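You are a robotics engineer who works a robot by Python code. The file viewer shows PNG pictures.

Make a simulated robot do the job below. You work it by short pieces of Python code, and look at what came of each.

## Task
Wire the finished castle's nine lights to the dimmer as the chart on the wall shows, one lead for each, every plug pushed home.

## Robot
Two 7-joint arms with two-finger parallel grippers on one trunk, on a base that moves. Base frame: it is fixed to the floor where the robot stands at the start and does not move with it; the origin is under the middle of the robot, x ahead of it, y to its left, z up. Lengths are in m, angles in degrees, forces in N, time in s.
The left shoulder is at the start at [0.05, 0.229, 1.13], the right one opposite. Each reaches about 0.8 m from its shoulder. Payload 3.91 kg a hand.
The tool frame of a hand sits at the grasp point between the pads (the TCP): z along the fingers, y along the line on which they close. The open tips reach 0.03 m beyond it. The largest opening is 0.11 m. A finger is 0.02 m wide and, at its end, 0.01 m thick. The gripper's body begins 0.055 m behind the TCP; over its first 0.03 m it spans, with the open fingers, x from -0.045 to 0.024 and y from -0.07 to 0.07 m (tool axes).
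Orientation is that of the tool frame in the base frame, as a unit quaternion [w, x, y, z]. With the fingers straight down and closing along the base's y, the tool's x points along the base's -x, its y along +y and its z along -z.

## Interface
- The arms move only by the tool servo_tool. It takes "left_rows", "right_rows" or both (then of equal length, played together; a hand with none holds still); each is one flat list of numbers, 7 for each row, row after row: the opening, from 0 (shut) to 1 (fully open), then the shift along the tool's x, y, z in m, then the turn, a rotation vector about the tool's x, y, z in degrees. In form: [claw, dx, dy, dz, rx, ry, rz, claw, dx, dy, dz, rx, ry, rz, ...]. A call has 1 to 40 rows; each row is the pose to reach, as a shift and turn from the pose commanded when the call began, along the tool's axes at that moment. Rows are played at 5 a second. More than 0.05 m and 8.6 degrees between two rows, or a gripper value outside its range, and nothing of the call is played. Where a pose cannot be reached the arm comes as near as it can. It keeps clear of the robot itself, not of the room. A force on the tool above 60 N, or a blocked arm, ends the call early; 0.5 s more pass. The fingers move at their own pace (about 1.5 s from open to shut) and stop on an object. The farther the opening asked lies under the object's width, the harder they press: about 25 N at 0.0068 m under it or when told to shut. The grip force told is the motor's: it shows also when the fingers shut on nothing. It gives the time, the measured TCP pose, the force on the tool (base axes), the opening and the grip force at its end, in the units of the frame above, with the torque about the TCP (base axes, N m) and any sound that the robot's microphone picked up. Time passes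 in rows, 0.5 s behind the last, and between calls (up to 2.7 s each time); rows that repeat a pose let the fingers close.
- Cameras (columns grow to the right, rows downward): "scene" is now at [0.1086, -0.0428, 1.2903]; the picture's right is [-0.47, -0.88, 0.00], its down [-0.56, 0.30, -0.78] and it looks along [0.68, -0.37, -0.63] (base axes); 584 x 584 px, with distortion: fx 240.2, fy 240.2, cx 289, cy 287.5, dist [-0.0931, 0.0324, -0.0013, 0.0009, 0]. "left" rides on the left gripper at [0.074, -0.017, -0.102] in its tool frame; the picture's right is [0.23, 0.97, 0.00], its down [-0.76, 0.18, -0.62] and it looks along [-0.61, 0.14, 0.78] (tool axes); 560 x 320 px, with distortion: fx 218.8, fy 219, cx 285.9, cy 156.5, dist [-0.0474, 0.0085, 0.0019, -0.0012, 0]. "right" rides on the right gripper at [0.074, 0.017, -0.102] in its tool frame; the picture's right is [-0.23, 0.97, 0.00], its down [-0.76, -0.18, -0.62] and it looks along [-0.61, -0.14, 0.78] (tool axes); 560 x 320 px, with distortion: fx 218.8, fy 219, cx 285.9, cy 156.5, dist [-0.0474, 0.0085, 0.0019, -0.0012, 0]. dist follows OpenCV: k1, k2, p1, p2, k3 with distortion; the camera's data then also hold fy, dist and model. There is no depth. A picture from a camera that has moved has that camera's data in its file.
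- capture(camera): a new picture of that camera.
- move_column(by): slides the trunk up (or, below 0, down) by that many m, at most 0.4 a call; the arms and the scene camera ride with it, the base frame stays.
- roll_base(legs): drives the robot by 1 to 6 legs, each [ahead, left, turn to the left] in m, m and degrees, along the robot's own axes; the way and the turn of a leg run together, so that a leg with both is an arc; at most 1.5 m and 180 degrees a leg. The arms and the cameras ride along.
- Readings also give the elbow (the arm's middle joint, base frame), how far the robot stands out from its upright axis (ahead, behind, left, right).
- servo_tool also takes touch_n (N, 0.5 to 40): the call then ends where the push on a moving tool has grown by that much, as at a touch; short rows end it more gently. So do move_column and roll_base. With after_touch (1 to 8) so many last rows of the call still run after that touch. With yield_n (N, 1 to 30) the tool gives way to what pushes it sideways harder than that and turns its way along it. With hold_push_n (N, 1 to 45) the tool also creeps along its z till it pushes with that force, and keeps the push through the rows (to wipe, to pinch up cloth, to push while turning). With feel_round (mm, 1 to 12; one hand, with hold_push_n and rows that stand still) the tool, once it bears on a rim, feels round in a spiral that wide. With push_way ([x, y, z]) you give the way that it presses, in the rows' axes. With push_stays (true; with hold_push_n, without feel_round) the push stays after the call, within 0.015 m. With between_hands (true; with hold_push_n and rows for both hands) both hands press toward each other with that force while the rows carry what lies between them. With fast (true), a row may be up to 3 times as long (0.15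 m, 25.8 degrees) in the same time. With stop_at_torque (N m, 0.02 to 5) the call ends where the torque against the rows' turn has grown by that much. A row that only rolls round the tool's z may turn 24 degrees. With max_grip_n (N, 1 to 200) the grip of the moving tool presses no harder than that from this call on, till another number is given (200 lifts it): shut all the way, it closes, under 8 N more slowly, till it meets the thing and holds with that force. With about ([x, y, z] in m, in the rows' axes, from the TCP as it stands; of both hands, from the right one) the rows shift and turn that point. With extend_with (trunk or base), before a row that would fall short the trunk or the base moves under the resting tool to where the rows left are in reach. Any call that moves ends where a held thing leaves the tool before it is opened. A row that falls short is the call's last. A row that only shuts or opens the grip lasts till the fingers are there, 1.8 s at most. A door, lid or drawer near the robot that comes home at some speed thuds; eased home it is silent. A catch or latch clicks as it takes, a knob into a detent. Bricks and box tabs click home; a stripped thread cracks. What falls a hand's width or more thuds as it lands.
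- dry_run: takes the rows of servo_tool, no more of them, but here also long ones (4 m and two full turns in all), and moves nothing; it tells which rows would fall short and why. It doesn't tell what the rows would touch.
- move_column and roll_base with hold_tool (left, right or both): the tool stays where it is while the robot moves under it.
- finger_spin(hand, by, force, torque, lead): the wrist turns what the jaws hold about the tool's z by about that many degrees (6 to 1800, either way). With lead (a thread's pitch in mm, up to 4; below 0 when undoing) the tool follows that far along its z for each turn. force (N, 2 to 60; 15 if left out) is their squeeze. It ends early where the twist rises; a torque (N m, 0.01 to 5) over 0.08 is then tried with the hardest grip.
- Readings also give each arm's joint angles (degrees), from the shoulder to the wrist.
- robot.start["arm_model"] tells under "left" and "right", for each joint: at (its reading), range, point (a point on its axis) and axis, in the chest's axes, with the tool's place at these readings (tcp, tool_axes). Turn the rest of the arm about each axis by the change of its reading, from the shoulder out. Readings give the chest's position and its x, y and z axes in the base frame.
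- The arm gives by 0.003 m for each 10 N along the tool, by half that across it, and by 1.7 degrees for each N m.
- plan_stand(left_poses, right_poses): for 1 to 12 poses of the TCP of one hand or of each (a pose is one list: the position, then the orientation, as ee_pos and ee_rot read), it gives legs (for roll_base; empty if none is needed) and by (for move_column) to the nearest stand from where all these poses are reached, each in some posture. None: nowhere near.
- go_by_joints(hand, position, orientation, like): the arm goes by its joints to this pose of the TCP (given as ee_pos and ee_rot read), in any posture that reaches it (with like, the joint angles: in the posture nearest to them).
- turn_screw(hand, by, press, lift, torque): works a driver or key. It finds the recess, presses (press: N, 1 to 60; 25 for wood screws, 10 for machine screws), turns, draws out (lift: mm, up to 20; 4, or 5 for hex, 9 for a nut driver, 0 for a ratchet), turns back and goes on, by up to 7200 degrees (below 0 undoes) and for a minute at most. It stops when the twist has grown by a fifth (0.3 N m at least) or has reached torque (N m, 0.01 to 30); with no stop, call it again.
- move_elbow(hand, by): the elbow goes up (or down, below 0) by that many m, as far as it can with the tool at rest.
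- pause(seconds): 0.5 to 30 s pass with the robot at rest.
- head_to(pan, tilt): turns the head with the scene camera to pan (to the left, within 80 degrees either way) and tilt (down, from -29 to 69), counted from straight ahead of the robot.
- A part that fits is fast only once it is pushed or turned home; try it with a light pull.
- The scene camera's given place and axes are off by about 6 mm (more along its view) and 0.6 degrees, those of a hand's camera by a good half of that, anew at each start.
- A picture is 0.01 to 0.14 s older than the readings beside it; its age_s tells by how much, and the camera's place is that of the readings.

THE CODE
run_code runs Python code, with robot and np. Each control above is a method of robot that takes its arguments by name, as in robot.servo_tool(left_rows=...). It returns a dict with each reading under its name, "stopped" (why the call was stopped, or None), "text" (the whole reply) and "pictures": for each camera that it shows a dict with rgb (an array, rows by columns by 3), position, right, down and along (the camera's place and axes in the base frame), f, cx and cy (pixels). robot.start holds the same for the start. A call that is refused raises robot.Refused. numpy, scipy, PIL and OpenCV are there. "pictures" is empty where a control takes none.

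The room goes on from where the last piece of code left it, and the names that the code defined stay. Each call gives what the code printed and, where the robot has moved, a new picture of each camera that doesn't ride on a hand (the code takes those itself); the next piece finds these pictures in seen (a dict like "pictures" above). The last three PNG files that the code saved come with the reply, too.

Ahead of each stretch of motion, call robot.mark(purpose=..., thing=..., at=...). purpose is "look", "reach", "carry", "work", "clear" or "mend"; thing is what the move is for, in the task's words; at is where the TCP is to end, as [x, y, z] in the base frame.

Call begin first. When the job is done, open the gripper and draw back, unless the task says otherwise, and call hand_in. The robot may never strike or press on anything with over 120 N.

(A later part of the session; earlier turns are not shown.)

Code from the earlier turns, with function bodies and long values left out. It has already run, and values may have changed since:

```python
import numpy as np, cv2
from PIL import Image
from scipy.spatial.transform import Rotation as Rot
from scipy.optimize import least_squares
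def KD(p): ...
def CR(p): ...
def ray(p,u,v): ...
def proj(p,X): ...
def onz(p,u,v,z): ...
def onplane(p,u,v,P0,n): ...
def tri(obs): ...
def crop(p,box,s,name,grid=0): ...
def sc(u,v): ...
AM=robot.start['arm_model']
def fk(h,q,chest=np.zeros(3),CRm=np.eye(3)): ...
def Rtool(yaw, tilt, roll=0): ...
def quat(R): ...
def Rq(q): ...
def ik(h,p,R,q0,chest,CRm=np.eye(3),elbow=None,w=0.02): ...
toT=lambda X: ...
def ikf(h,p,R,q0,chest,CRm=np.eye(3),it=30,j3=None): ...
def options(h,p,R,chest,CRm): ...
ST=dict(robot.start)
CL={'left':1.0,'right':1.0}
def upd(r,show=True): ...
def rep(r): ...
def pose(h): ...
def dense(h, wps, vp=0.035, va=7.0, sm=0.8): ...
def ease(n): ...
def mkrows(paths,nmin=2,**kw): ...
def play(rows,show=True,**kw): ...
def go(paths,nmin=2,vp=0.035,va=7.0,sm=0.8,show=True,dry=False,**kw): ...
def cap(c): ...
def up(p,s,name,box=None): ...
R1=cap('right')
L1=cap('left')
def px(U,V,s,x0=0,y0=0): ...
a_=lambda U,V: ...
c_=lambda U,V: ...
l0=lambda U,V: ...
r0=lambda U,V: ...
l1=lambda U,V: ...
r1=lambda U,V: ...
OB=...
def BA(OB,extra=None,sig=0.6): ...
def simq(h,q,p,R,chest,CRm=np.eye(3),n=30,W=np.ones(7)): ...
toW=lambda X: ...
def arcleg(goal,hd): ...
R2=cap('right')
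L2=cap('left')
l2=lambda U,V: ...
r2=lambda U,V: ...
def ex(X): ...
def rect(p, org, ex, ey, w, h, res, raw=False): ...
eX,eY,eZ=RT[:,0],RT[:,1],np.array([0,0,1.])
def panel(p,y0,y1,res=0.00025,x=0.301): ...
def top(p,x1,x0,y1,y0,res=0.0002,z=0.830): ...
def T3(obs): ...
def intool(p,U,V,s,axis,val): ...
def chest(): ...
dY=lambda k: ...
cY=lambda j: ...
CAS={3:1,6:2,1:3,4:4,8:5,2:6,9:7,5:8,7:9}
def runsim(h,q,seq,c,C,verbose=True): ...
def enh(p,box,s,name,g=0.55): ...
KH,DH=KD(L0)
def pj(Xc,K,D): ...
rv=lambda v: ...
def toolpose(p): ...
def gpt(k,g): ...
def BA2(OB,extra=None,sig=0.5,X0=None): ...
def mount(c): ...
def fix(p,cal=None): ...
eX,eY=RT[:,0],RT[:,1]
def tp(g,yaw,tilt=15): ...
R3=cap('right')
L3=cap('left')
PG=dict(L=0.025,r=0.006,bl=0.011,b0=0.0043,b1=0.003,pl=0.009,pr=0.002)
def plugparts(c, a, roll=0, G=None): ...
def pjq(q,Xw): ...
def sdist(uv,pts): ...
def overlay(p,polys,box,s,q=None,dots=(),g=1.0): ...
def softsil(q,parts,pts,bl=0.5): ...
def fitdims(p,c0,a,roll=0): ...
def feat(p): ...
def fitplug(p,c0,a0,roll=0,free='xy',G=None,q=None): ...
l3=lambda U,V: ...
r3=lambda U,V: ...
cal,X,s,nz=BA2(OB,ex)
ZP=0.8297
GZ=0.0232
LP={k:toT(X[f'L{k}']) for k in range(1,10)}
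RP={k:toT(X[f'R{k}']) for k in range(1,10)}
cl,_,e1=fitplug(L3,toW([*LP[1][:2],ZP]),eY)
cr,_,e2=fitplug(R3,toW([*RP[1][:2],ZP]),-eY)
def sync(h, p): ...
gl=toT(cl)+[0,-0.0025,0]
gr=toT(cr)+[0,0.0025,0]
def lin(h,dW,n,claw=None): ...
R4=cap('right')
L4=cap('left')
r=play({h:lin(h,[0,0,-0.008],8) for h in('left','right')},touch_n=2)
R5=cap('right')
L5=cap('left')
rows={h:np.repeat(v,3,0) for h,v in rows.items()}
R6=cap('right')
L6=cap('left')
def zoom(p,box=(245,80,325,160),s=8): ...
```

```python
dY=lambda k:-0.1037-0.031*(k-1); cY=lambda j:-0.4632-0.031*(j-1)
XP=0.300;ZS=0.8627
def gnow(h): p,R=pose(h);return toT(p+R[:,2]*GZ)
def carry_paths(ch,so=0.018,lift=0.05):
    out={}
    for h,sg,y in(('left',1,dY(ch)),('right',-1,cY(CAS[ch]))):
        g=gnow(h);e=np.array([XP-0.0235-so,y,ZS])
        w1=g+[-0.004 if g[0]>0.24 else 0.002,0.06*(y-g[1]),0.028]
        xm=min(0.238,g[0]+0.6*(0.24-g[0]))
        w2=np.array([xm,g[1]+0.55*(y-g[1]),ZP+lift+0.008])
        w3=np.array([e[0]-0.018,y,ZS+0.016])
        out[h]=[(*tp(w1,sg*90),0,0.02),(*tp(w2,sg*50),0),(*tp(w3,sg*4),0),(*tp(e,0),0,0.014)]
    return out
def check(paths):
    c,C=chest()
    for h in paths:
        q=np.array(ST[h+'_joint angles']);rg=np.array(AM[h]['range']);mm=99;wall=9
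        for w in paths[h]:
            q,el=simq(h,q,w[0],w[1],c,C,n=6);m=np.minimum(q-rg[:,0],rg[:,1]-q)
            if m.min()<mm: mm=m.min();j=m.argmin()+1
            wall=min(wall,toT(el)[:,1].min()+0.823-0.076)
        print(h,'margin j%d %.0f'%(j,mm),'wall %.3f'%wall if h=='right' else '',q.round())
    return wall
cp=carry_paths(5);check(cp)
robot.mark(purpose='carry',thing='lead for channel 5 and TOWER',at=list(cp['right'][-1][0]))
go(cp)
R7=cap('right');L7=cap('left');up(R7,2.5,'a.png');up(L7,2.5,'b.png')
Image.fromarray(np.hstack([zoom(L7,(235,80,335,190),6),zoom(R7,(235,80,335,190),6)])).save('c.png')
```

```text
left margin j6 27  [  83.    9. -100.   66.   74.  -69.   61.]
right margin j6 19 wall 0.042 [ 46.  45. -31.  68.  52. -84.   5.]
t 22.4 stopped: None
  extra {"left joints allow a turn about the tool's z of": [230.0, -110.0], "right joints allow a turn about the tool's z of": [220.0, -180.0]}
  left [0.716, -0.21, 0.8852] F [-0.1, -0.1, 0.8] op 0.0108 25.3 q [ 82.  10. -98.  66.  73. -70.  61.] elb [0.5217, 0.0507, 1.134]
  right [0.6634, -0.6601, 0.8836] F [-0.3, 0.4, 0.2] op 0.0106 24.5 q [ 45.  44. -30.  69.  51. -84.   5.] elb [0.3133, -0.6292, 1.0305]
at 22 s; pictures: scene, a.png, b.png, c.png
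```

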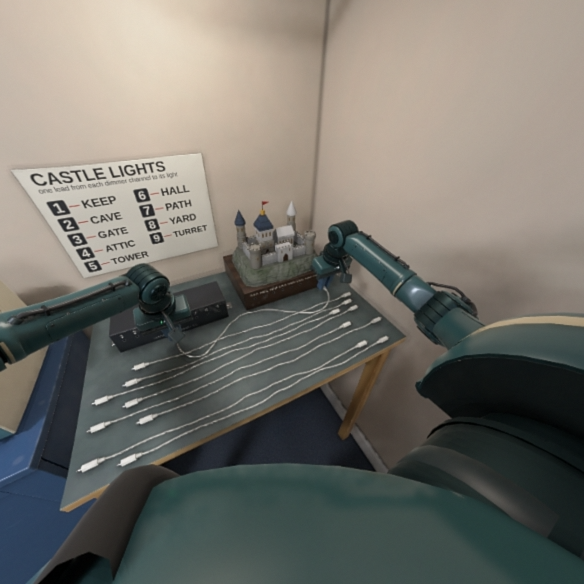

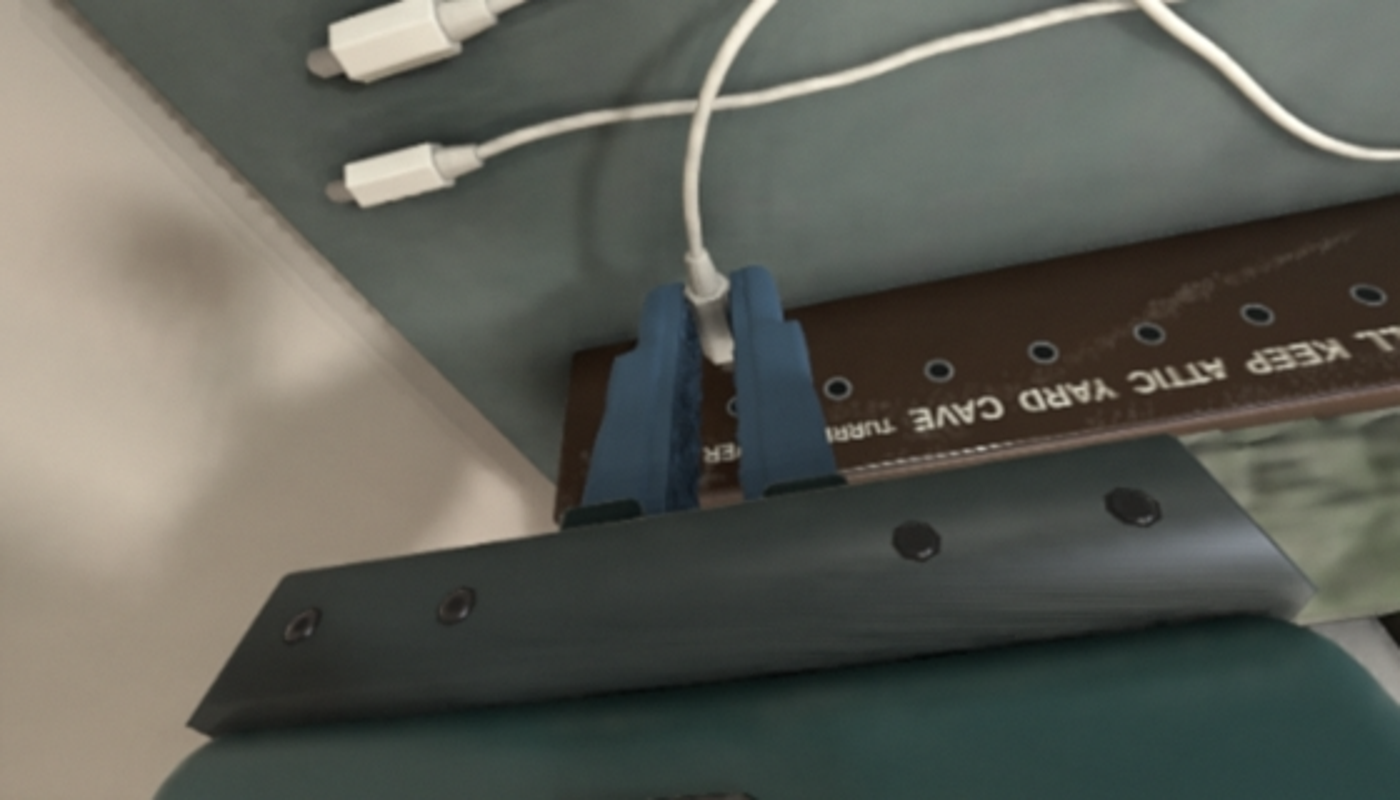

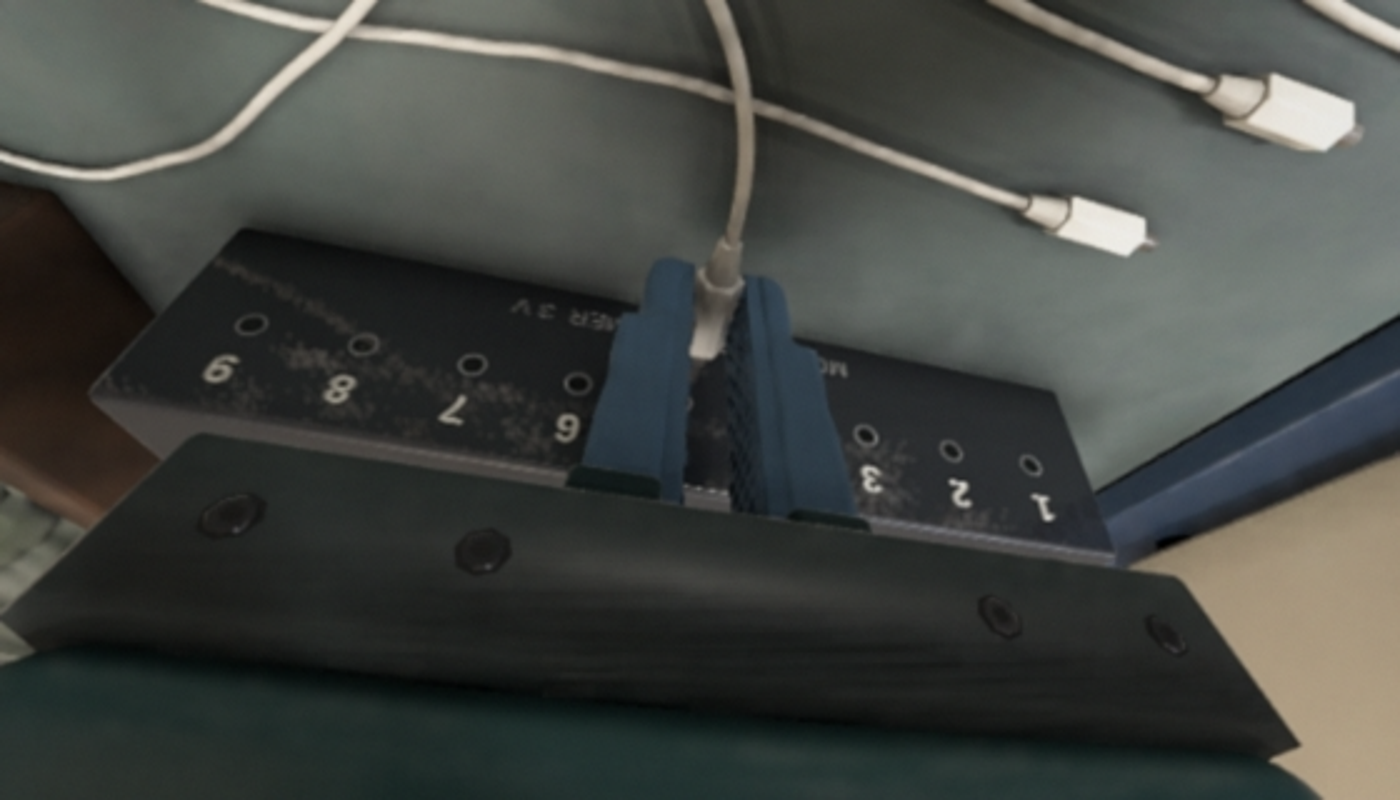

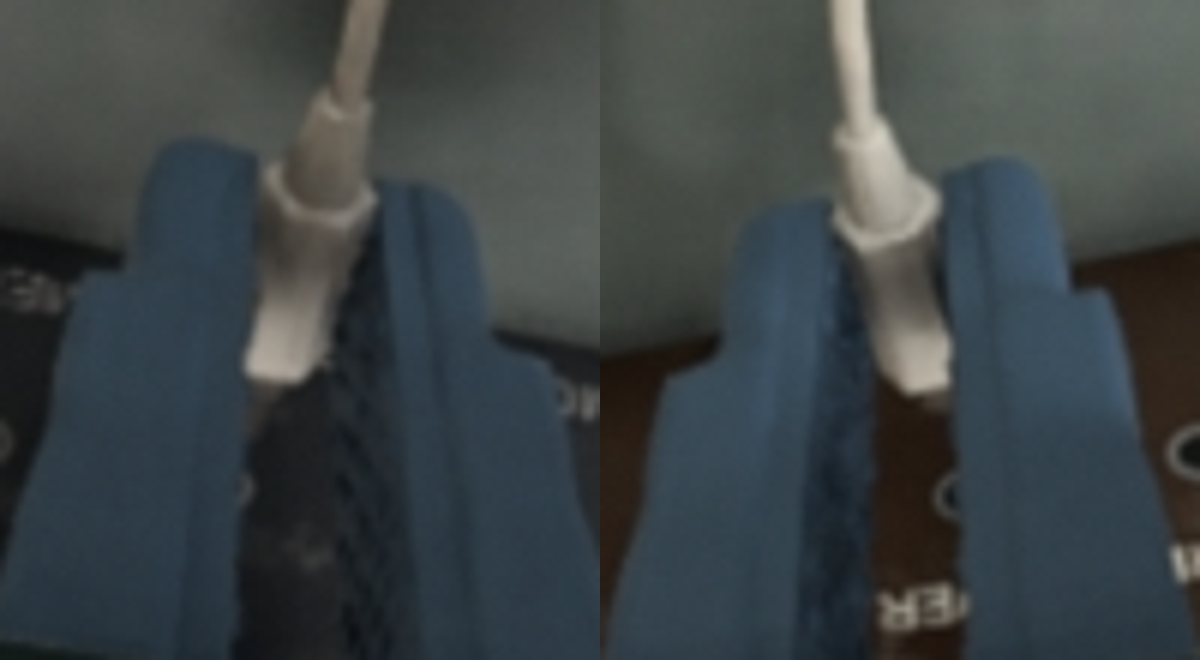

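```python
def ringtpl(res,r0=0.0036,w=0.0006,R=0.0062):
    n=int(R/res);y,x=np.mgrid[-n:n+1,-n:n+1]*res;r=np.hypot(x,y)
    return (np.exp(-0.5*((r-r0)/w)**2)-0.25*(r<r0-0.0008)).astype('f4')
def findsock(p,Xs,rng=0.004,res=0.0002):
    h=0.0062+rng;n=int(2*h/res)
    org=Xs+eY*h+eZ*h;im=rect(p,org,-eY,-eZ,n,n,res).astype('f4').mean(2)
    T=ringtpl(res);m=cv2.matchTemplate(im,T,cv2.TM_CCOEFF_NORMED);j,i=np.unravel_index(m.argmax(),m.shape)
    if not(0<i<m.shape[1]-1 and 0<j<m.shape[0]-1): return None,0
    di=0.5*(m[j,i-1]-m[j,i+1])/(m[j,i-1]-2*m[j,i]+m[j,i+1]);dj=0.5*(m[j-1,i]-m[j+1,i])/(m[j-1,i]-2*m[j,i]+m[j+1,i])
    c=T.shape[0]//2;Xf=org-eY*(i+di+c+0.5)*res-eZ*(j+dj+c+0.5)*res
    return pjq(fix(p),Xf)[0],float(m.max())
SK={**{f'd{k}':toW([XP,dY(k),ZS]) for k in range(1,10)},**{f'c{k}':toW([XP,cY(k),ZS]) for k in range(1,10)}}
def socks(p,pre,thr=0.55):
    out={}
    for k in range(1,10):
        n=f'{pre}{k}';uv0=pjq(fix(p),SK[n])[0]
        if not(8<uv0[0]<552 and 8<uv0[1]<312): continue
        uv,sc_=findsock(p,SK[n])
        if uv is not None and sc_>thr: out[n]=(uv,round(sc_,2))
    return out
for nm,p,pre in(('L7',L7,'d'),('R7',R7,'c'),('L2',L2,'d'),('R2',R2,'c'),('L4',L4,'d'),('R4',R4,'c'),('L3',L3,'d'),('R1',R1,'d')):
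    print(nm,{k:(np.round(v[0]-pjq(fix(p),SK[k])[0],1).tolist(),v[1]) for k,v in socks(p,pre,0.3).items()})
Image.fromarray(np.vstack([panel(R7,-0.42,-0.75,x=XP),panel(L7,-0.06,-0.39,x=XP)])).save('a.png')
```

```text
L7 {'d1': ([-0.8, 1.0], 0.9), 'd2': ([-0.6, 1.0], 0.93), 'd3': ([-0.6, 1.0], 0.89), 'd6': ([-0.4, 0.9], 0.93), 'd7': ([-0.5, 0.8], 0.94), 'd8': ([-0.6, 0.6], 0.88), 'd9': ([-0.8, 0.4], 0.96)}
R7 {'c2': ([-2.7, -0.5], 0.89), 'c3': ([-2.3, -0.5], 0.95), 'c4': ([-2.0, -0.6], 0.92), 'c5': ([-1.7, -0.6], 0.96), 'c6': ([-1.5, -0.8], 0.96), 'c7': ([-1.4, -0.9], 0.97)}
L2 {'d1': ([-0.4, 0.9], 0.74), 'd2': ([-0.2, 0.9], 0.43), 'd3': ([-0.2, 1.1], 0.84), 'd4': ([-0.1, 1.1], 0.76), 'd5': ([-0.0, 1.1], 0.89), 'd6': ([0.2, 1.3], 0.9), 'd7': ([0.5, 1.3], 0.86), 'd8': ([0.8, 1.6], 0.85)}
R2 {'c1': ([-0.8, -0.4], 0.93), 'c2': ([-0.8, -0.4], 0.91), 'c3': ([-0.7, -0.4], 0.9), 'c4': ([-0.6, -0.6], 0.87), 'c5': ([-0.5, -0.7], 0.84), 'c6': ([-0.6, -0.6], 0.82), 'c7': ([-0.5, -0.7], 0.8), 'c8': ([-0.6, -0.7], 0.73), 'c9': ([-0.6, -0.8], 0.49)}
L4 {'d2': ([-2.2, 1.0], 0.5), 'd3': ([-2.4, 1.7], 0.82)}
R4 {'c8': ([-3.6, 2.7], 0.89)}
L3 {'d1': ([-0.9, 1.9], 0.58), 'd2': ([-0.6, 2.4], 0.74), 'd3': ([-0.4, 3.5], 0.81)}
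R1 {'d1': ([-0.4, 0.1], 0.7), 'd2': ([-0.4, 0.0], 0.87), 'd3': ([-0.2, -0.0], 0.65), 'd4': ([-0.1, -0.2], 0.72), 'd5': ([-0.2, -0.2], 0.76), 'd7': ([-0.8, 1.4], 0.36), 'd8': ([0.0, -0.3], 0.79), 'd9': ([-0.1, -0.4], 0.7)}
at 22 s; pictures: a.png
```

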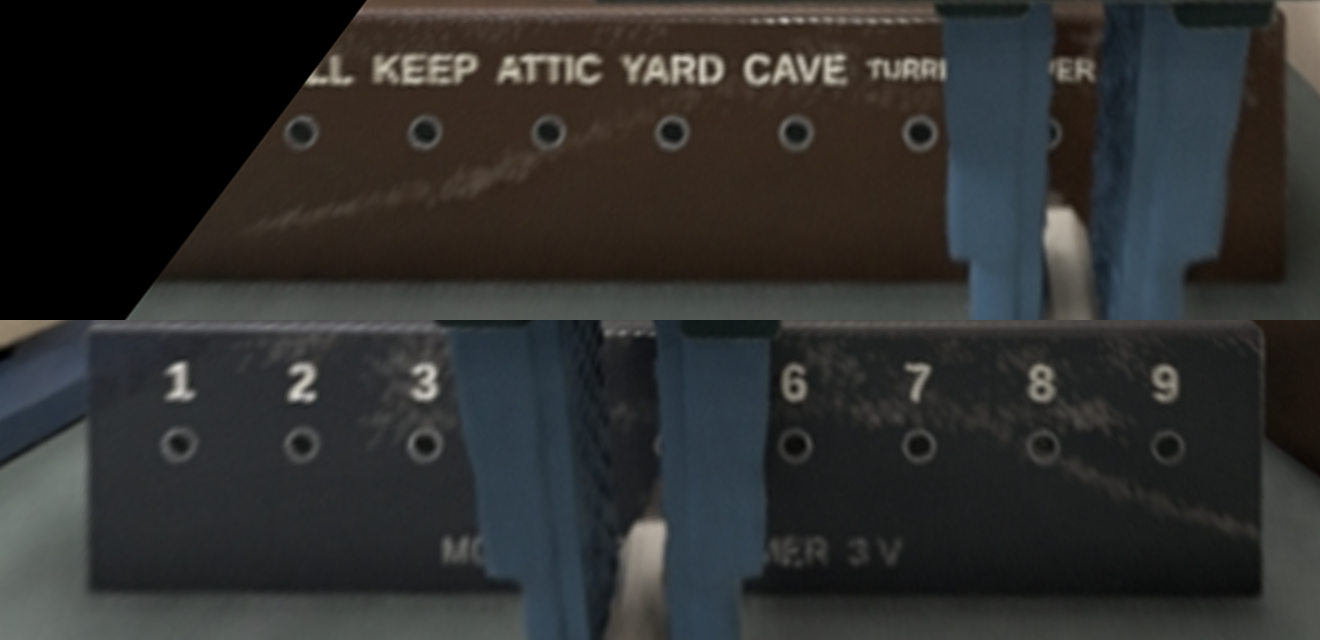

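```python
for n in list(OB):
    if n[0] in 'dc' and len(n)==2: OB[n]=[o for o in OB[n] if o[0] is R3]
for p,pre in((L7,'d'),(R7,'c'),(L2,'d'),(R2,'c'),(L4,'d'),(R4,'c'),(L5,'d'),(R5,'c'),(L3,'d'),(R1,'d'),(R1,'c'),(L1,'d')):
    for k,v in socks(p,pre,0.68).items(): OB.setdefault(k,[]).append((p,*v[0]))
for n in list(OB):
    if len(OB[n])<2: print('drop',n);del OB[n]
OB['R7']=[o for o in OB['R7'] if o[0] is not R1]
for p,ns in((L4,'L1 L2 L3 L5 L6 L7'),(L5,'L1 L3 L5 L6 L7'),(R4,'R1 R3 R4 R5 R7'),(R5,'R1 R3 R4 R5 R7'),(L7,'L2 L3'),(R7,'R2')):
    for n in ns.split():
        cc,a,e=fitplug(p,np.r_[X[n][:2],ZP],(1 if n[0]=='L' else -1)*eY);OB[n].append((p,*pjq(fix(p),cc)[0]))
def ex2(X):
    r=list(ex(X))
    zs=[];ps=[]
    for pre in 'dc':
        ks=[k for k in range(1,10) if f'{pre}{k}' in X];Pk=np.array([X[f'{pre}{k}'] for k in ks]);A=np.c_[np.ones(len(ks)),ks]
        co=np.linalg.lstsq(A,Pk[:,:2],rcond=None)[0];r+=list((Pk[:,:2]-A@co).ravel()/0.00005);zs+=list(Pk[:,2]);ps.append(co[1])
    zs=np.array(zs);r+=list((zs-zs.mean())/0.0001);r+=list((ps[0]-ps[1])/0.00005)
    z2=np.array([v[2] for k,v in X.items() if len(k)==2 and k[1].isdigit() and k[0] in 'LR']);r+=list((z2-z2.mean())/0.0002)
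    return np.array(r)
cal,X,s,nz=BA2(OB,ex2,sig=0.35);CAL=cal
ims=list({id(o[0]):o[0] for n in OB for o in OB[n]}.values())
nmof={id(v):k for k,v in list(globals().items()) if isinstance(v,dict) and 'rgb' in v and len(k)==2}
for p,n in zip(ims,nz): p['nz']=n;print(nmof.get(id(p)),n[:3]*1000,np.degrees(n[3:]))
for k,v in X.items():
    if len(k)==2:print(k,toT(v))
def tpose(p):
    t,R=toolpose(p);n=p.get('nz',np.zeros(6));return t+n[:3],R@rv(n[3:])
for p,n in((L5,'L1'),(R5,'R1')):
    t,R=tpose(p);print(n,'centre in tool',(X[n]-t)@R,'dz',X[n][2]-t[2],'axis',(eY if n=='L1' else -eY)@R)
```

```text
drop c1
rms 0.8023332067087563 g [ 0.0231 -0.0679  0.0451  0.0247  0.0223  0.0541 -0.0778  0.0092  0.025 ] drift [-0.0002  0.0012 -0.0015]
{'scene': (array([ 2.3348,  0.8956, -6.0899]), array([ 0.1198,  0.5197, -0.5946])), 'left': (array([ 1.032 ,  2.8018, 10.0465]), array([ 0.1191, -0.1102,  0.2075])), 'right': (array([-0.8657,  1.484 ,  3.7285]), array([-0.2723,  0.4561,  0.3791]))}
sd [0.2225 0.6487 0.6485 1.2879 1.3906 1.0431 0.2203 0.6494 0.6457 1.3123 1.3152 0.9528] [0.1448 1.0085]
S0 [-0.1244  0.2939  0.2842] [-0.0114  0.0246  0.023 ]
Sa [ 0.1099 -0.3182 -0.2383] [ 0.0014 -0.0016 -0.0548]
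L0 [-0.0423  0.0808  0.1181] [-0.0226 -0.0059  0.035 ]
R0 [-0.5028 -0.1212  0.9314] [ 0.0157  0.0092 -0.0541]
L3 [ 0.479  -1.0206 -0.4252] [0.009  0.0323 0.0276]
R1 [ 0.3942 -0.4214  0.7247] [ 0.0855 -0.0354 -0.0531]
R3 [-0.2028  0.2961  0.1963] [-0.0444  0.0856  0.0066]
L1 [ 0.1497  0.622  -0.2747] [-0.0487 -0.082   0.0781]
L2 [-0.5812  0.104   0.0248] [-0.0443  0.0614  0.0901]
R2 [ 0.2016 -0.5307  0.6396] [ 0.0073  0.0144 -0.037 ]
L4 [-0.4146 -0.7454  0.1029] [ 0.0154  0.0248 -0.0906]
L5 [ 0.0912 -0.4418 -1.0218] [ 0.0503  0.0505 -0.0626]
L7 [ 0.4333  0.2071 -0.7649] [ 0.0082 -0.0387 -0.0162]
R4 [ 0.3589 -0.0432 -0.0205] [-0.004  -0.0347  0.0375]
R5 [ 0.0172  0.3076 -0.5598] [-0.028  -0.0489  0.0483]
R7 [0.2423 0.4129 0.3437] [-0.0601 -0.0162 -0.0085]
NL [0.0012 0.0021 0.8209]
NR [-0.0003 -0.7959  0.8207]
FL [ 0.5424 -0.0008  0.8203]
L1 [ 0.261  -0.1143  0.8305]
L2 [ 0.2295 -0.1259  0.8303]
L3 [ 0.1912 -0.1058  0.8302]
L4 [ 0.1731 -0.0436  0.8304]
L5 [ 0.1376 -0.1047  0.8302]
L6 [ 0.1126 -0.0405  0.8304]
L7 [ 0.0856 -0.1307  0.8305]
L8 [ 0.045  -0.0341  0.8304]
L9 [ 0.0225 -0.097   0.8303]
R9 [ 0.0207 -0.7247  0.8304]
R8 [ 0.0368 -0.6617  0.8297]
R7 [ 0.0858 -0.7584  0.8304]
R6 [ 0.1131 -0.6682  0.8303]
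R5 [ 0.1581 -0.7315  0.8303]
R4 [ 0.1711 -0.6707  0.8305]
d9 [ 0.3001 -0.3516  0.8629]
d8 [ 0.3002 -0.3206  0.8629]
d5 [ 0.3005 -0.2276  0.8629]
d4 [ 0.3006 -0.1966  0.8629]
d3 [ 0.3007 -0.1656  0.8629]
d2 [ 0.3008 -0.1346  0.8629]
d1 [ 0.3009 -0.1037  0.8629]
c2 [ 0.2998 -0.495   0.8629]
c4 [ 0.2996 -0.5569  0.8629]
c5 [ 0.2995 -0.5878  0.8629]
c6 [ 0.2994 -0.6188  0.8629]
R3 [ 0.1899 -0.7323  0.8302]
R2 [ 0.218  -0.7516  0.8304]
R1 [ 0.2594 -0.7398  0.8304]
c9 [ 0.2991 -0.7117  0.8629]
c8 [ 0.2992 -0.6807  0.8629]
d6 [ 0.3004 -0.2586  0.8629]
d7 [ 0.3003 -0.2896  0.8629]
c3 [ 0.2997 -0.5259  0.8629]
c7 [ 0.2993 -0.6498  0.8629]
L1 centre in tool [-0.0032 -0.      0.0225] dz -0.020955918266194473 axis [-0.9661  0.0028  0.258 ]
R1 centre in tool [-0.0014  0.0008  0.0218] dz -0.020701057945753387 axis [-0.966   0.0029  0.2584]
at 22 s; pictures: none, as the robot has not moved
```

```python
d=X['d1']-X['c9'];TH=-np.degrees(np.arctan2(d[0],d[1]));print(TH)
th=np.radians(TH);RT=Rot.from_euler('z',th).as_matrix();eX,eY=RT[:,0],RT[:,1]
for k in range(1,10):
    SK[f'd{k}']=X[f'd{k}'].copy();SK[f'c{k}']=X[f'c{k}'].copy() if f'c{k}' in X else 2*X['c2']-X['c3']
XP=np.mean([toT(v)[0] for v in SK.values()]);ZS=0.8629;ZP=0.8303;print(XP,[round(toT(v)[0],4) for v in SK.values()])
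dY=lambda k:toT(SK[f'd{k}'])[1]; cY=lambda k:toT(SK[f'c{k}'])[1]
LP={k:toT(X[f'L{k}']) for k in range(1,10)};RP={k:toT(X[f'R{k}']) for k in range(1,10)}
AXT=np.array([-np.cos(np.radians(15)),0,np.sin(np.radians(15))]);TIP=PG['L']/2+PG['pl']
PIH={'left':np.array([-0.0032,0,0.0229]),'right':np.array([-0.0014,0,0.0222])}
def tipoff(h,p,sk):
    t,R=tpose(p);tip=t+R@(PIH[h]+AXT*TIP);return (SK[sk]-tip)@RT,(R@AXT)@RT
ol=tipoff('left',L7,'d5');orr=tipoff('right',R7,'c8');print(ol,orr)
def corr(h,off,short,n=4):
    p,R=pose(h);lat=RT@np.array([0,off[1],off[2]]);fw=eX*(off[0]-short)
    s=ease(n);return np.array([[CL[h],*((lat*min(1,1.5*x)+fw*x)@R),0,0,0] for x in s])
robot.mark(purpose='work',thing='plug into dimmer channel 5',at=list(tp([XP-0.014,dY(5),ZS],0)[0]))
play({'left':corr('left',ol[0],0.004),'right':corr('right',orr[0],0.004)})
def locate(p,pre,thr=0.7,skip=()):
    # hand pose of this picture from the socket rings
    ob={k:v for k,v in socks(p,pre,thr).items() if k not in skip};t,R=toolpose(p);m=mount(p['cam'])
    Xs=np.array([SK[k] for k in ob]);uv=np.array([v[0] for v in ob.values()])
    def f(n):
        tt=t+n[:3];RR=R@rv(n[3:]);r=[n/np.r_[[0.0008]*3,[0.0012]*3]]
        if len(ob): r.append(((pj((Xs-(tt+RR@m[0]))@(RR@m[1]),KH,DH)-uv)/0.15).ravel())
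        return np.concatenate(r)
    s=least_squares(f,np.zeros(6),x_scale=0.001,loss='soft_l1',f_scale=2);p['nz']=s.x
    return list(ob),(s.x[:3]@RT*1000).round(1),np.abs(s.fun[6:]).max()*0.15 if len(ob) else 0
R8=cap('right');L8=cap('left');print(locate(L8,'d'),locate(R8,'c'))
print(tipoff('left',L8,'d5'),tipoff('right',R8,'c8'))
def plugov(h,p,sk=None,s=8,box=(250,85,320,165)):
    t,R=tpose(p);q=dict(p);m=mount(h);q['position']=t+R@m[0];q['right'],q['down'],q['along']=(R@m[1]).T
    return overlay(p,plugparts(t+R@PIH[h],R@AXT),box,s,q=q,dots=[SK[sk]] if sk else [],g=0.7)
Image.fromarray(np.hstack([plugov('left',L8,'d5'),plugov('right',R8,'c8')])).save('a.png')
```

```text
-6.771270522925563
0.30120855744569597 [np.float64(0.3012), np.float64(0.3012), np.float64(0.3012), np.float64(0.3012), np.float64(0.3012), np.float64(0.3011), np.float64(0.3011), np.float64(0.3011), np.float64(0.3011), np.float64(0.3013), np.float64(0.3013), np.float64(0.3013), np.float64(0.3013), np.float64(0.3013), np.float64(0.3012), np.float64(0.3012), np.float64(0.3012), np.float64(0.3012)]
(array([ 0.0181, -0.0011, -0.0013]), array([1.    , 0.0058, 0.0012])) (array([ 0.0184, -0.0012,  0.0005]), array([1.    , 0.0064, 0.0014]))
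t 23.5 stopped: None
  extra {"left joints allow a turn about the tool's z of": [230.0, -120.0], "right joints allow a turn about the tool's z of": [220.0, -180.0]}
  left [0.7293, -0.2131, 0.8848] F [0.2, -0.4, 0.7] op 0.0108 24.9 q [ 81.   7. -98.  61.  74. -69.  58.] elb [0.5185, 0.0374, 1.1325]
  right [0.6784, -0.6634, 0.8851] F [-0.1, 0.9, -0.8] op 0.0106 24.7 q [ 48.  42. -31.  63.  50. -83.   3.] elb [0.333, -0.6255, 1.0347]
(['d1', 'd2', 'd3', 'd6', 'd7', 'd8', 'd9'], array([-0. , -0.8,  0.1]), np.float64(0.11666696729437831)) (['c3', 'c4', 'c5', 'c6', 'c7'], array([-0.5,  0.1,  0.3]), np.float64(0.09445954267582124))
(array([ 0.0044,  0.0011, -0.0003]), array([ 1.    ,  0.0083, -0.0007])) (array([ 0.0034,  0.0002, -0.0006]), array([1.    , 0.0035, 0.001 ]))
at 24 s; pictures: scene, a.png
```

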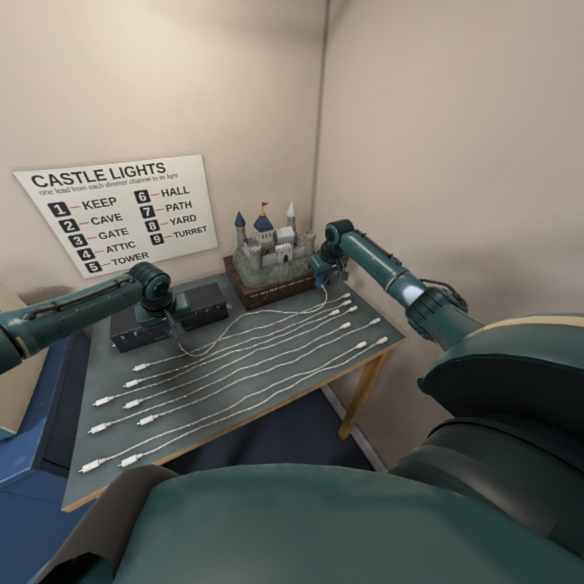

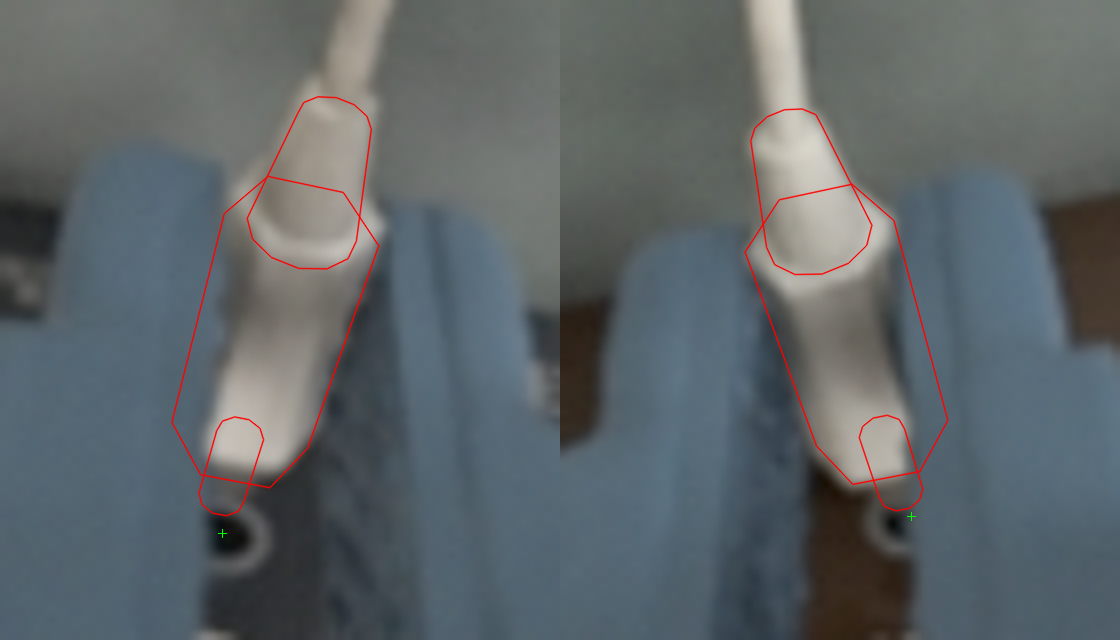

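```python
PIH['left']=np.array([-0.002,0,0.0232])
ol=tipoff('left',L8,'d5');print(ol)
def pushrows(h,off,depth,step=0.002):
    p,R=pose(h);lat=RT@np.array([0,off[1],off[2]]);tot=off[0]+depth;n=int(np.ceil(tot/step))
    return np.array([[CL[h],*((lat*min(1,(i+1)/n*tot/max(off[0]-0.002,0.001))+eX*tot*(i+1)/n)@R),0,0,0] for i in range(n)])
r=play({'left':pushrows('left',ol[0],0.012)},touch_n=8)
L9=cap('left');print(locate(L9,'d'),tipoff('left',L9,'d5'),np.array(ST['left_ft_force'])@RT)
Image.fromarray(np.hstack([plugov('left',L9,'d5'),zoom(L9,(250,85,320,165))])).save('a.png')
```

```text
(array([0.0055, 0.0011, 0.0003]), array([ 1.    ,  0.0083, -0.0007]))
t 24.9 stopped: stopped in row 5 (left hand): the force on the tool changed by as much as was asked; the commanded pose now lies on the row's line, as far along as the tool got
  extra {"left joints allow a turn about the tool's z of": [230.0, -120.0], 'stopped in row 5 (left hand)': "the force on the tool changed by as much as was asked; the commanded pose now lies on the row's line, as far along as the tool got"}
  left [0.7347, -0.2138, 0.8859] F [0.6, 0.4, 1.9] op 0.0108 25.2 q [ 81.   7. -98.  59.  74. -69.  57.] elb [0.5158, 0.0336, 1.1315]
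  right [0.678, -0.6633, 0.885] F [-0.5, -0.3, 0.1] op 0.0106 25.1 q [ 48.  42. -31.  63.  50. -83.   3.] elb [0.3317, -0.6215, 1.0396]
(['d1', 'd2', 'd3', 'd6', 'd7', 'd8', 'd9'], array([ 0.3,  0.6, -0.5]), np.float64(0.07583896832952064)) (array([-0.0002,  0.0002, -0.0005]), array([1.    , 0.0089, 0.0035])) [0.5487 0.468  1.9   ]
at 25 s; pictures: scene, a.png
```

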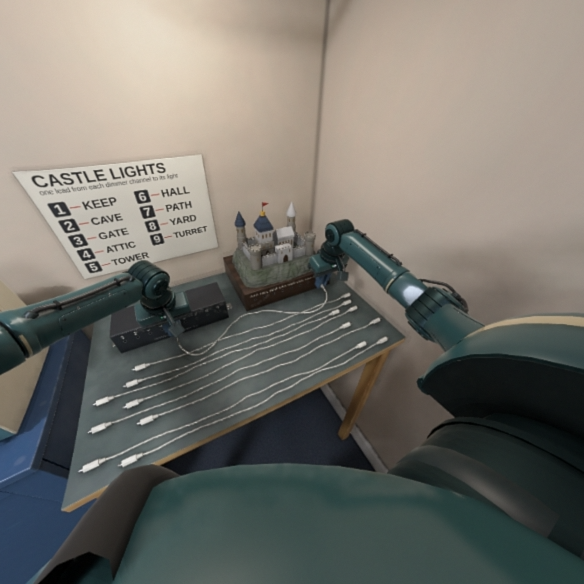

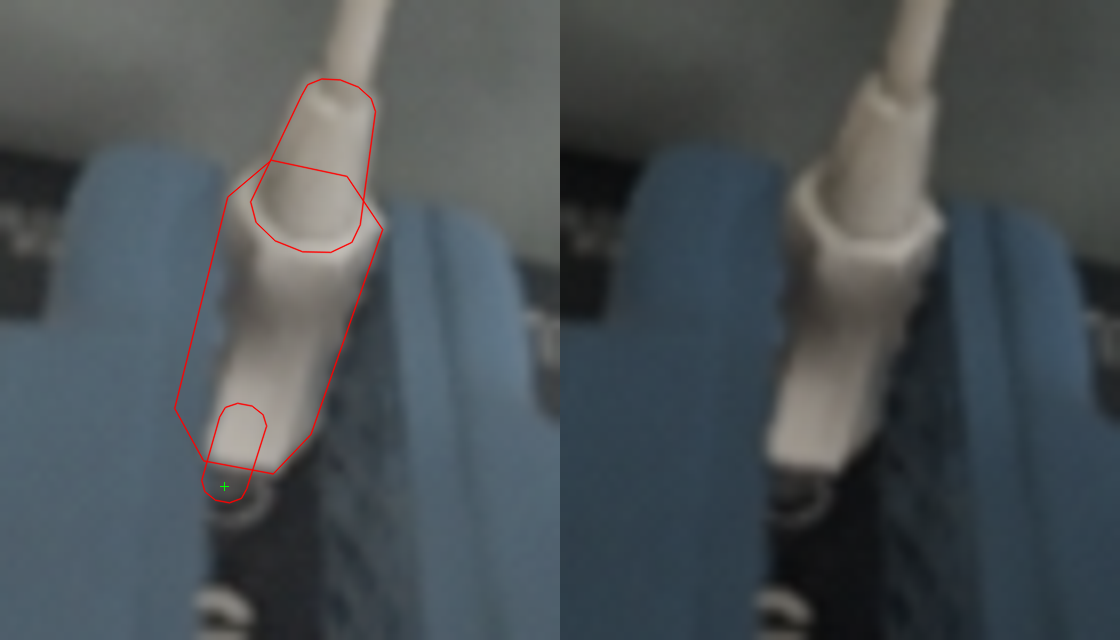

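```python
r=play({'left':np.array([[0,0,0,0,0,0,0]]*3)},hold_push_n=15,feel_round=2,push_way=[float(x) for x in AXT])
L10=cap('left');print(locate(L10,'d'),tipoff('left',L10,'d5'),np.array(ST['left_ft_force'])@RT)
Image.fromarray(np.hstack([plugov('left',L10,'d5'),zoom(L10,(250,85,320,165))])).save('a.png')
```

```text
t 28.6 stopped: stopped in row 3 (left hand): it sank and bears again, or is held from two sides; the commanded pose is now the measured one
  extra {'left_mean force': [-6.97, 0.98, 2.25], 'right_mean force': [0.0, 0.1, -0.1], "left joints allow a turn about the tool's z of": [220.0, -120.0], 'the left tool went since the first touch': [0.0081, -0.0007, 0.0016], 'heard': 'snap', 'stopped in row 3 (left hand)': 'it sank and bears again, or is held from two sides; the commanded pose is now the measured one'}
  left [0.7465, -0.2138, 0.8863] F [-2.8, 2.8, 2.6] op 0.0108 24.7 q [ 80.   3. -95.  49.  78. -72.  48.] elb [0.5149, 0.0148, 1.1274]
  right [0.6776, -0.6631, 0.8851] F [0.6, -0.2, 0.2] op 0.0106 25.1 q [ 48.  42. -31.  63.  50. -83.   3.] elb [0.3317, -0.6215, 1.0396]
(['d1', 'd2', 'd3', 'd6', 'd7', 'd8', 'd9'], array([-0.9, -0.3, -0.1]), np.float64(0.1522940230680092)) (array([-0.0093,  0.0001, -0.0003]), array([ 0.9977,  0.003 , -0.0673])) [-3.1106  2.4503  2.6   ]
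at 29 s; pictures: scene, a.png
```

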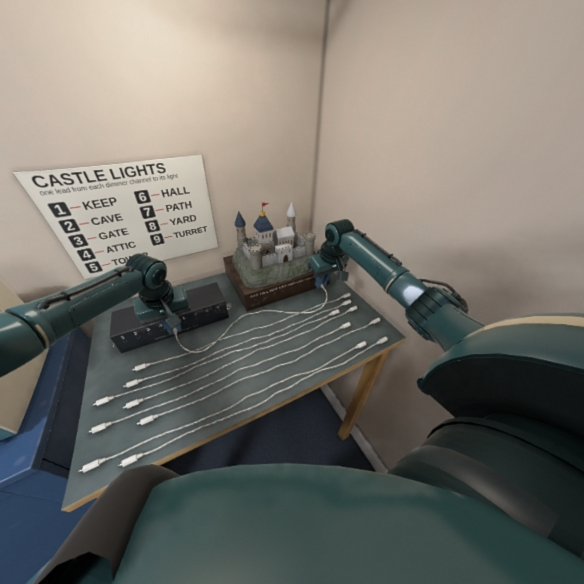

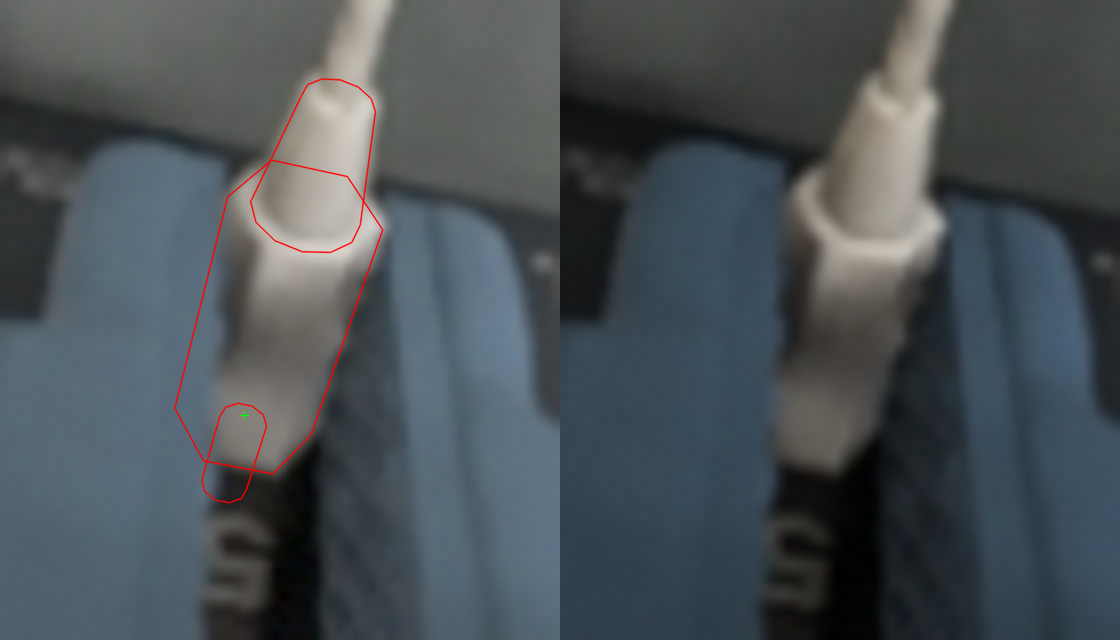

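```python
UPT=np.array([-np.sin(np.radians(15)),0,-np.cos(np.radians(15))]) # world up in the tool frame
PIH['right']=np.array([-0.0014,0,0.0222])-UPT*0.0012
R9=cap('right');print(locate(R9,'c'));orr=tipoff('right',R9,'c8');print(orr)
robot.mark(purpose='work',thing='plug into TOWER',at=list(tp([XP-0.014,cY(8),ZS],0)[0]))
r=play({'right':pushrows('right',orr[0],0.0125,0.0012)},touch_n=12)
R10=cap('right');print(locate(R10,'c'),tipoff('right',R10,'c8'),np.array(ST['right_ft_force'])@RT)
Image.fromarray(np.hstack([plugov('right',R10,'c8'),zoom(R10,(250,85,320,165))])).save('a.png')
```

```text
(['c3', 'c4', 'c5', 'c6', 'c7'], array([-0.5,  0.3, -0.2]), np.float64(0.10416177999601928))
(array([0.0038, 0.    , 0.0005]), array([1.    , 0.0039, 0.0021]))
t 31.6 stopped: None
  extra {"right joints allow a turn about the tool's z of": [210.0, -180.0], 'heard': 'snap'}
  left [0.7465, -0.2138, 0.8863] F [-2.1, 1.9, 0.2] op 0.0108 24.9 q [ 80.   3. -95.  49.  78. -71.  48.] elb [0.5172, 0.0125, 1.1286]
  right [0.6906, -0.6643, 0.8864] F [-9.8, 2.4, 0.2] op 0.0106 25.0 q [ 52.  39. -32.  57.  48. -83.   1.] elb [0.3481, -0.614, 1.0442]
(['c3', 'c4', 'c5', 'c6', 'c7'], array([-0.1,  0.7,  0.2]), np.float64(0.0845455171728844)) (array([-0.0084, -0.0004, -0.0002]), array([ 0.9999,  0.0042, -0.0112])) [-10.0146   1.2278   0.2   ]
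at 32 s; pictures: scene, a.png
```

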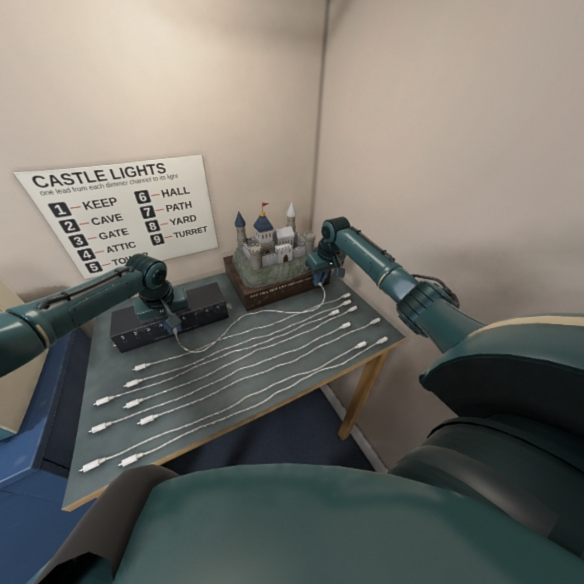

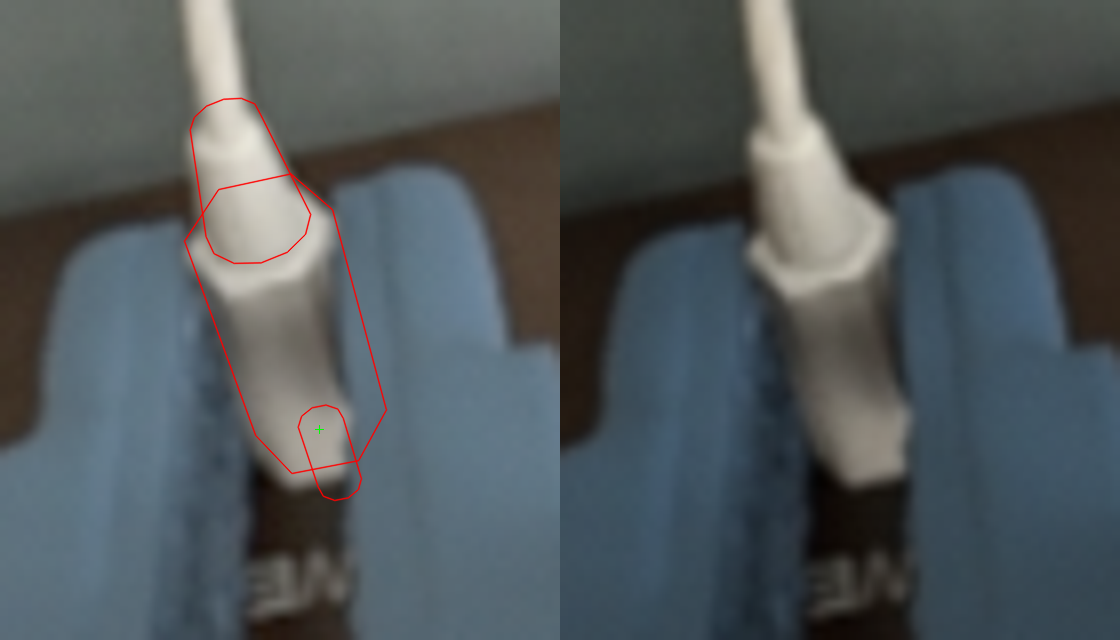

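```python
PIH['right']=PIH['right']+AXT*0.0011;PIH['left']=np.array([-0.002,0,0.0232])-UPT*0.0008+AXT*0.0004
print(PIH)
def setpose(h,t,R): ST[h+'_ee_pos']=list(t);ST[h+'_ee_rot']=quat(R)
t,R=tpose(R9);setpose('right',t+RT@np.array([orr[0][0]+0.0125,orr[0][1],orr[0][2]]),R)
setpose('left',*tpose(L10))
GZ=0.0225
def pre_paths(k,hz=0.024,hands=('left','right')):
    out={}
    for h,sg,g in(('left',1,LP[k]),('right',-1,RP[k])):
        if h not in hands: continue
        g0_=gnow(h);e=np.array([g[0],g[1]-sg*0.0025,ZP+hz])
        w1=g0_+[-0.006,0,0.022];w2=g0_+[-0.03,0.08*(e[1]-g0_[1]),0.042]
        w3=np.array([min(0.235,g0_[0]+0.7*(e[0]-g0_[0])),g0_[1]+0.65*(e[1]-g0_[1]),0.905]);w4=e+[0.002,-sg*0.002,0.022]
        out[h]=[(*tp(w1,0),0.2,0.018),(*tp(w2,sg*8),0.2),(*tp(w3,sg*55),0.2),(*tp(w4,sg*88),0.2),(*tp(e,sg*90),0.2,0.016)]
    return out
def release_go(back,pathf):
    pre={}
    for h,b in back.items():
        p,R=pose(h);pre[h]=(-eX*b)@R;setpose(h,p-eX*b,R);CL[h]=0.2
    paths=pathf();check(paths);rows=mkrows(paths,sm=0.7)
    for h in rows:
        rows[h][:,1:4]+=pre[h];rows[h]=np.vstack([[0,*pre[h],0,0,0],[0.2,*pre[h],0,0,0],rows[h]])
    d=robot.dry_run(**{h+'_rows':[float(x) for x in v.ravel()] for h,v in rows.items()});assert 'every row is in reach' in d['text'],d['text']
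    return play(rows)
robot.mark(purpose='reach',thing='second lead, both plugs',at=list(tp(RP[2],-90)[0]))
release_go({'left':0.0005,'right':0.003},lambda:pre_paths(2))
def look():
    global Lc,Rc
    Rc=cap('right');Lc=cap('left');up(Rc,2.5,'a.png');up(Lc,2.5,'b.png')
look();R11,L11=Rc,Lc
```

```text
{'left': array([-0.0022,  0.    ,  0.0241]), 'right': array([-0.0022,  0.    ,  0.0236])}
left margin j6 24  [ 79.  12. -96.  61.  75. -89. 140.]
right margin j6 14 wall 0.053 [ 47.  38. -23.  59.  28. -98.  85.]
t 36.1 stopped: None
  extra {"left joints allow a turn about the tool's z of": [310.0, -30.0], "right joints allow a turn about the tool's z of": [120.0, -270.0]}
  left [0.7055, -0.116, 0.8745] F [0.8, -1.0, -0.5] op 0.0216 0.0 q [ 80.  12. -96.  61.  76. -89. 140.] elb [0.5156, 0.0655, 1.1223]
  right [0.6231, -0.719, 0.8752] F [-1.0, 0.7, 0.6] op 0.0216 0.0 q [ 47.  38. -23.  60.  28. -98.  86.] elb [0.3373, -0.6092, 1.0236]
at 36 s; pictures: scene, a.png, b.png
```

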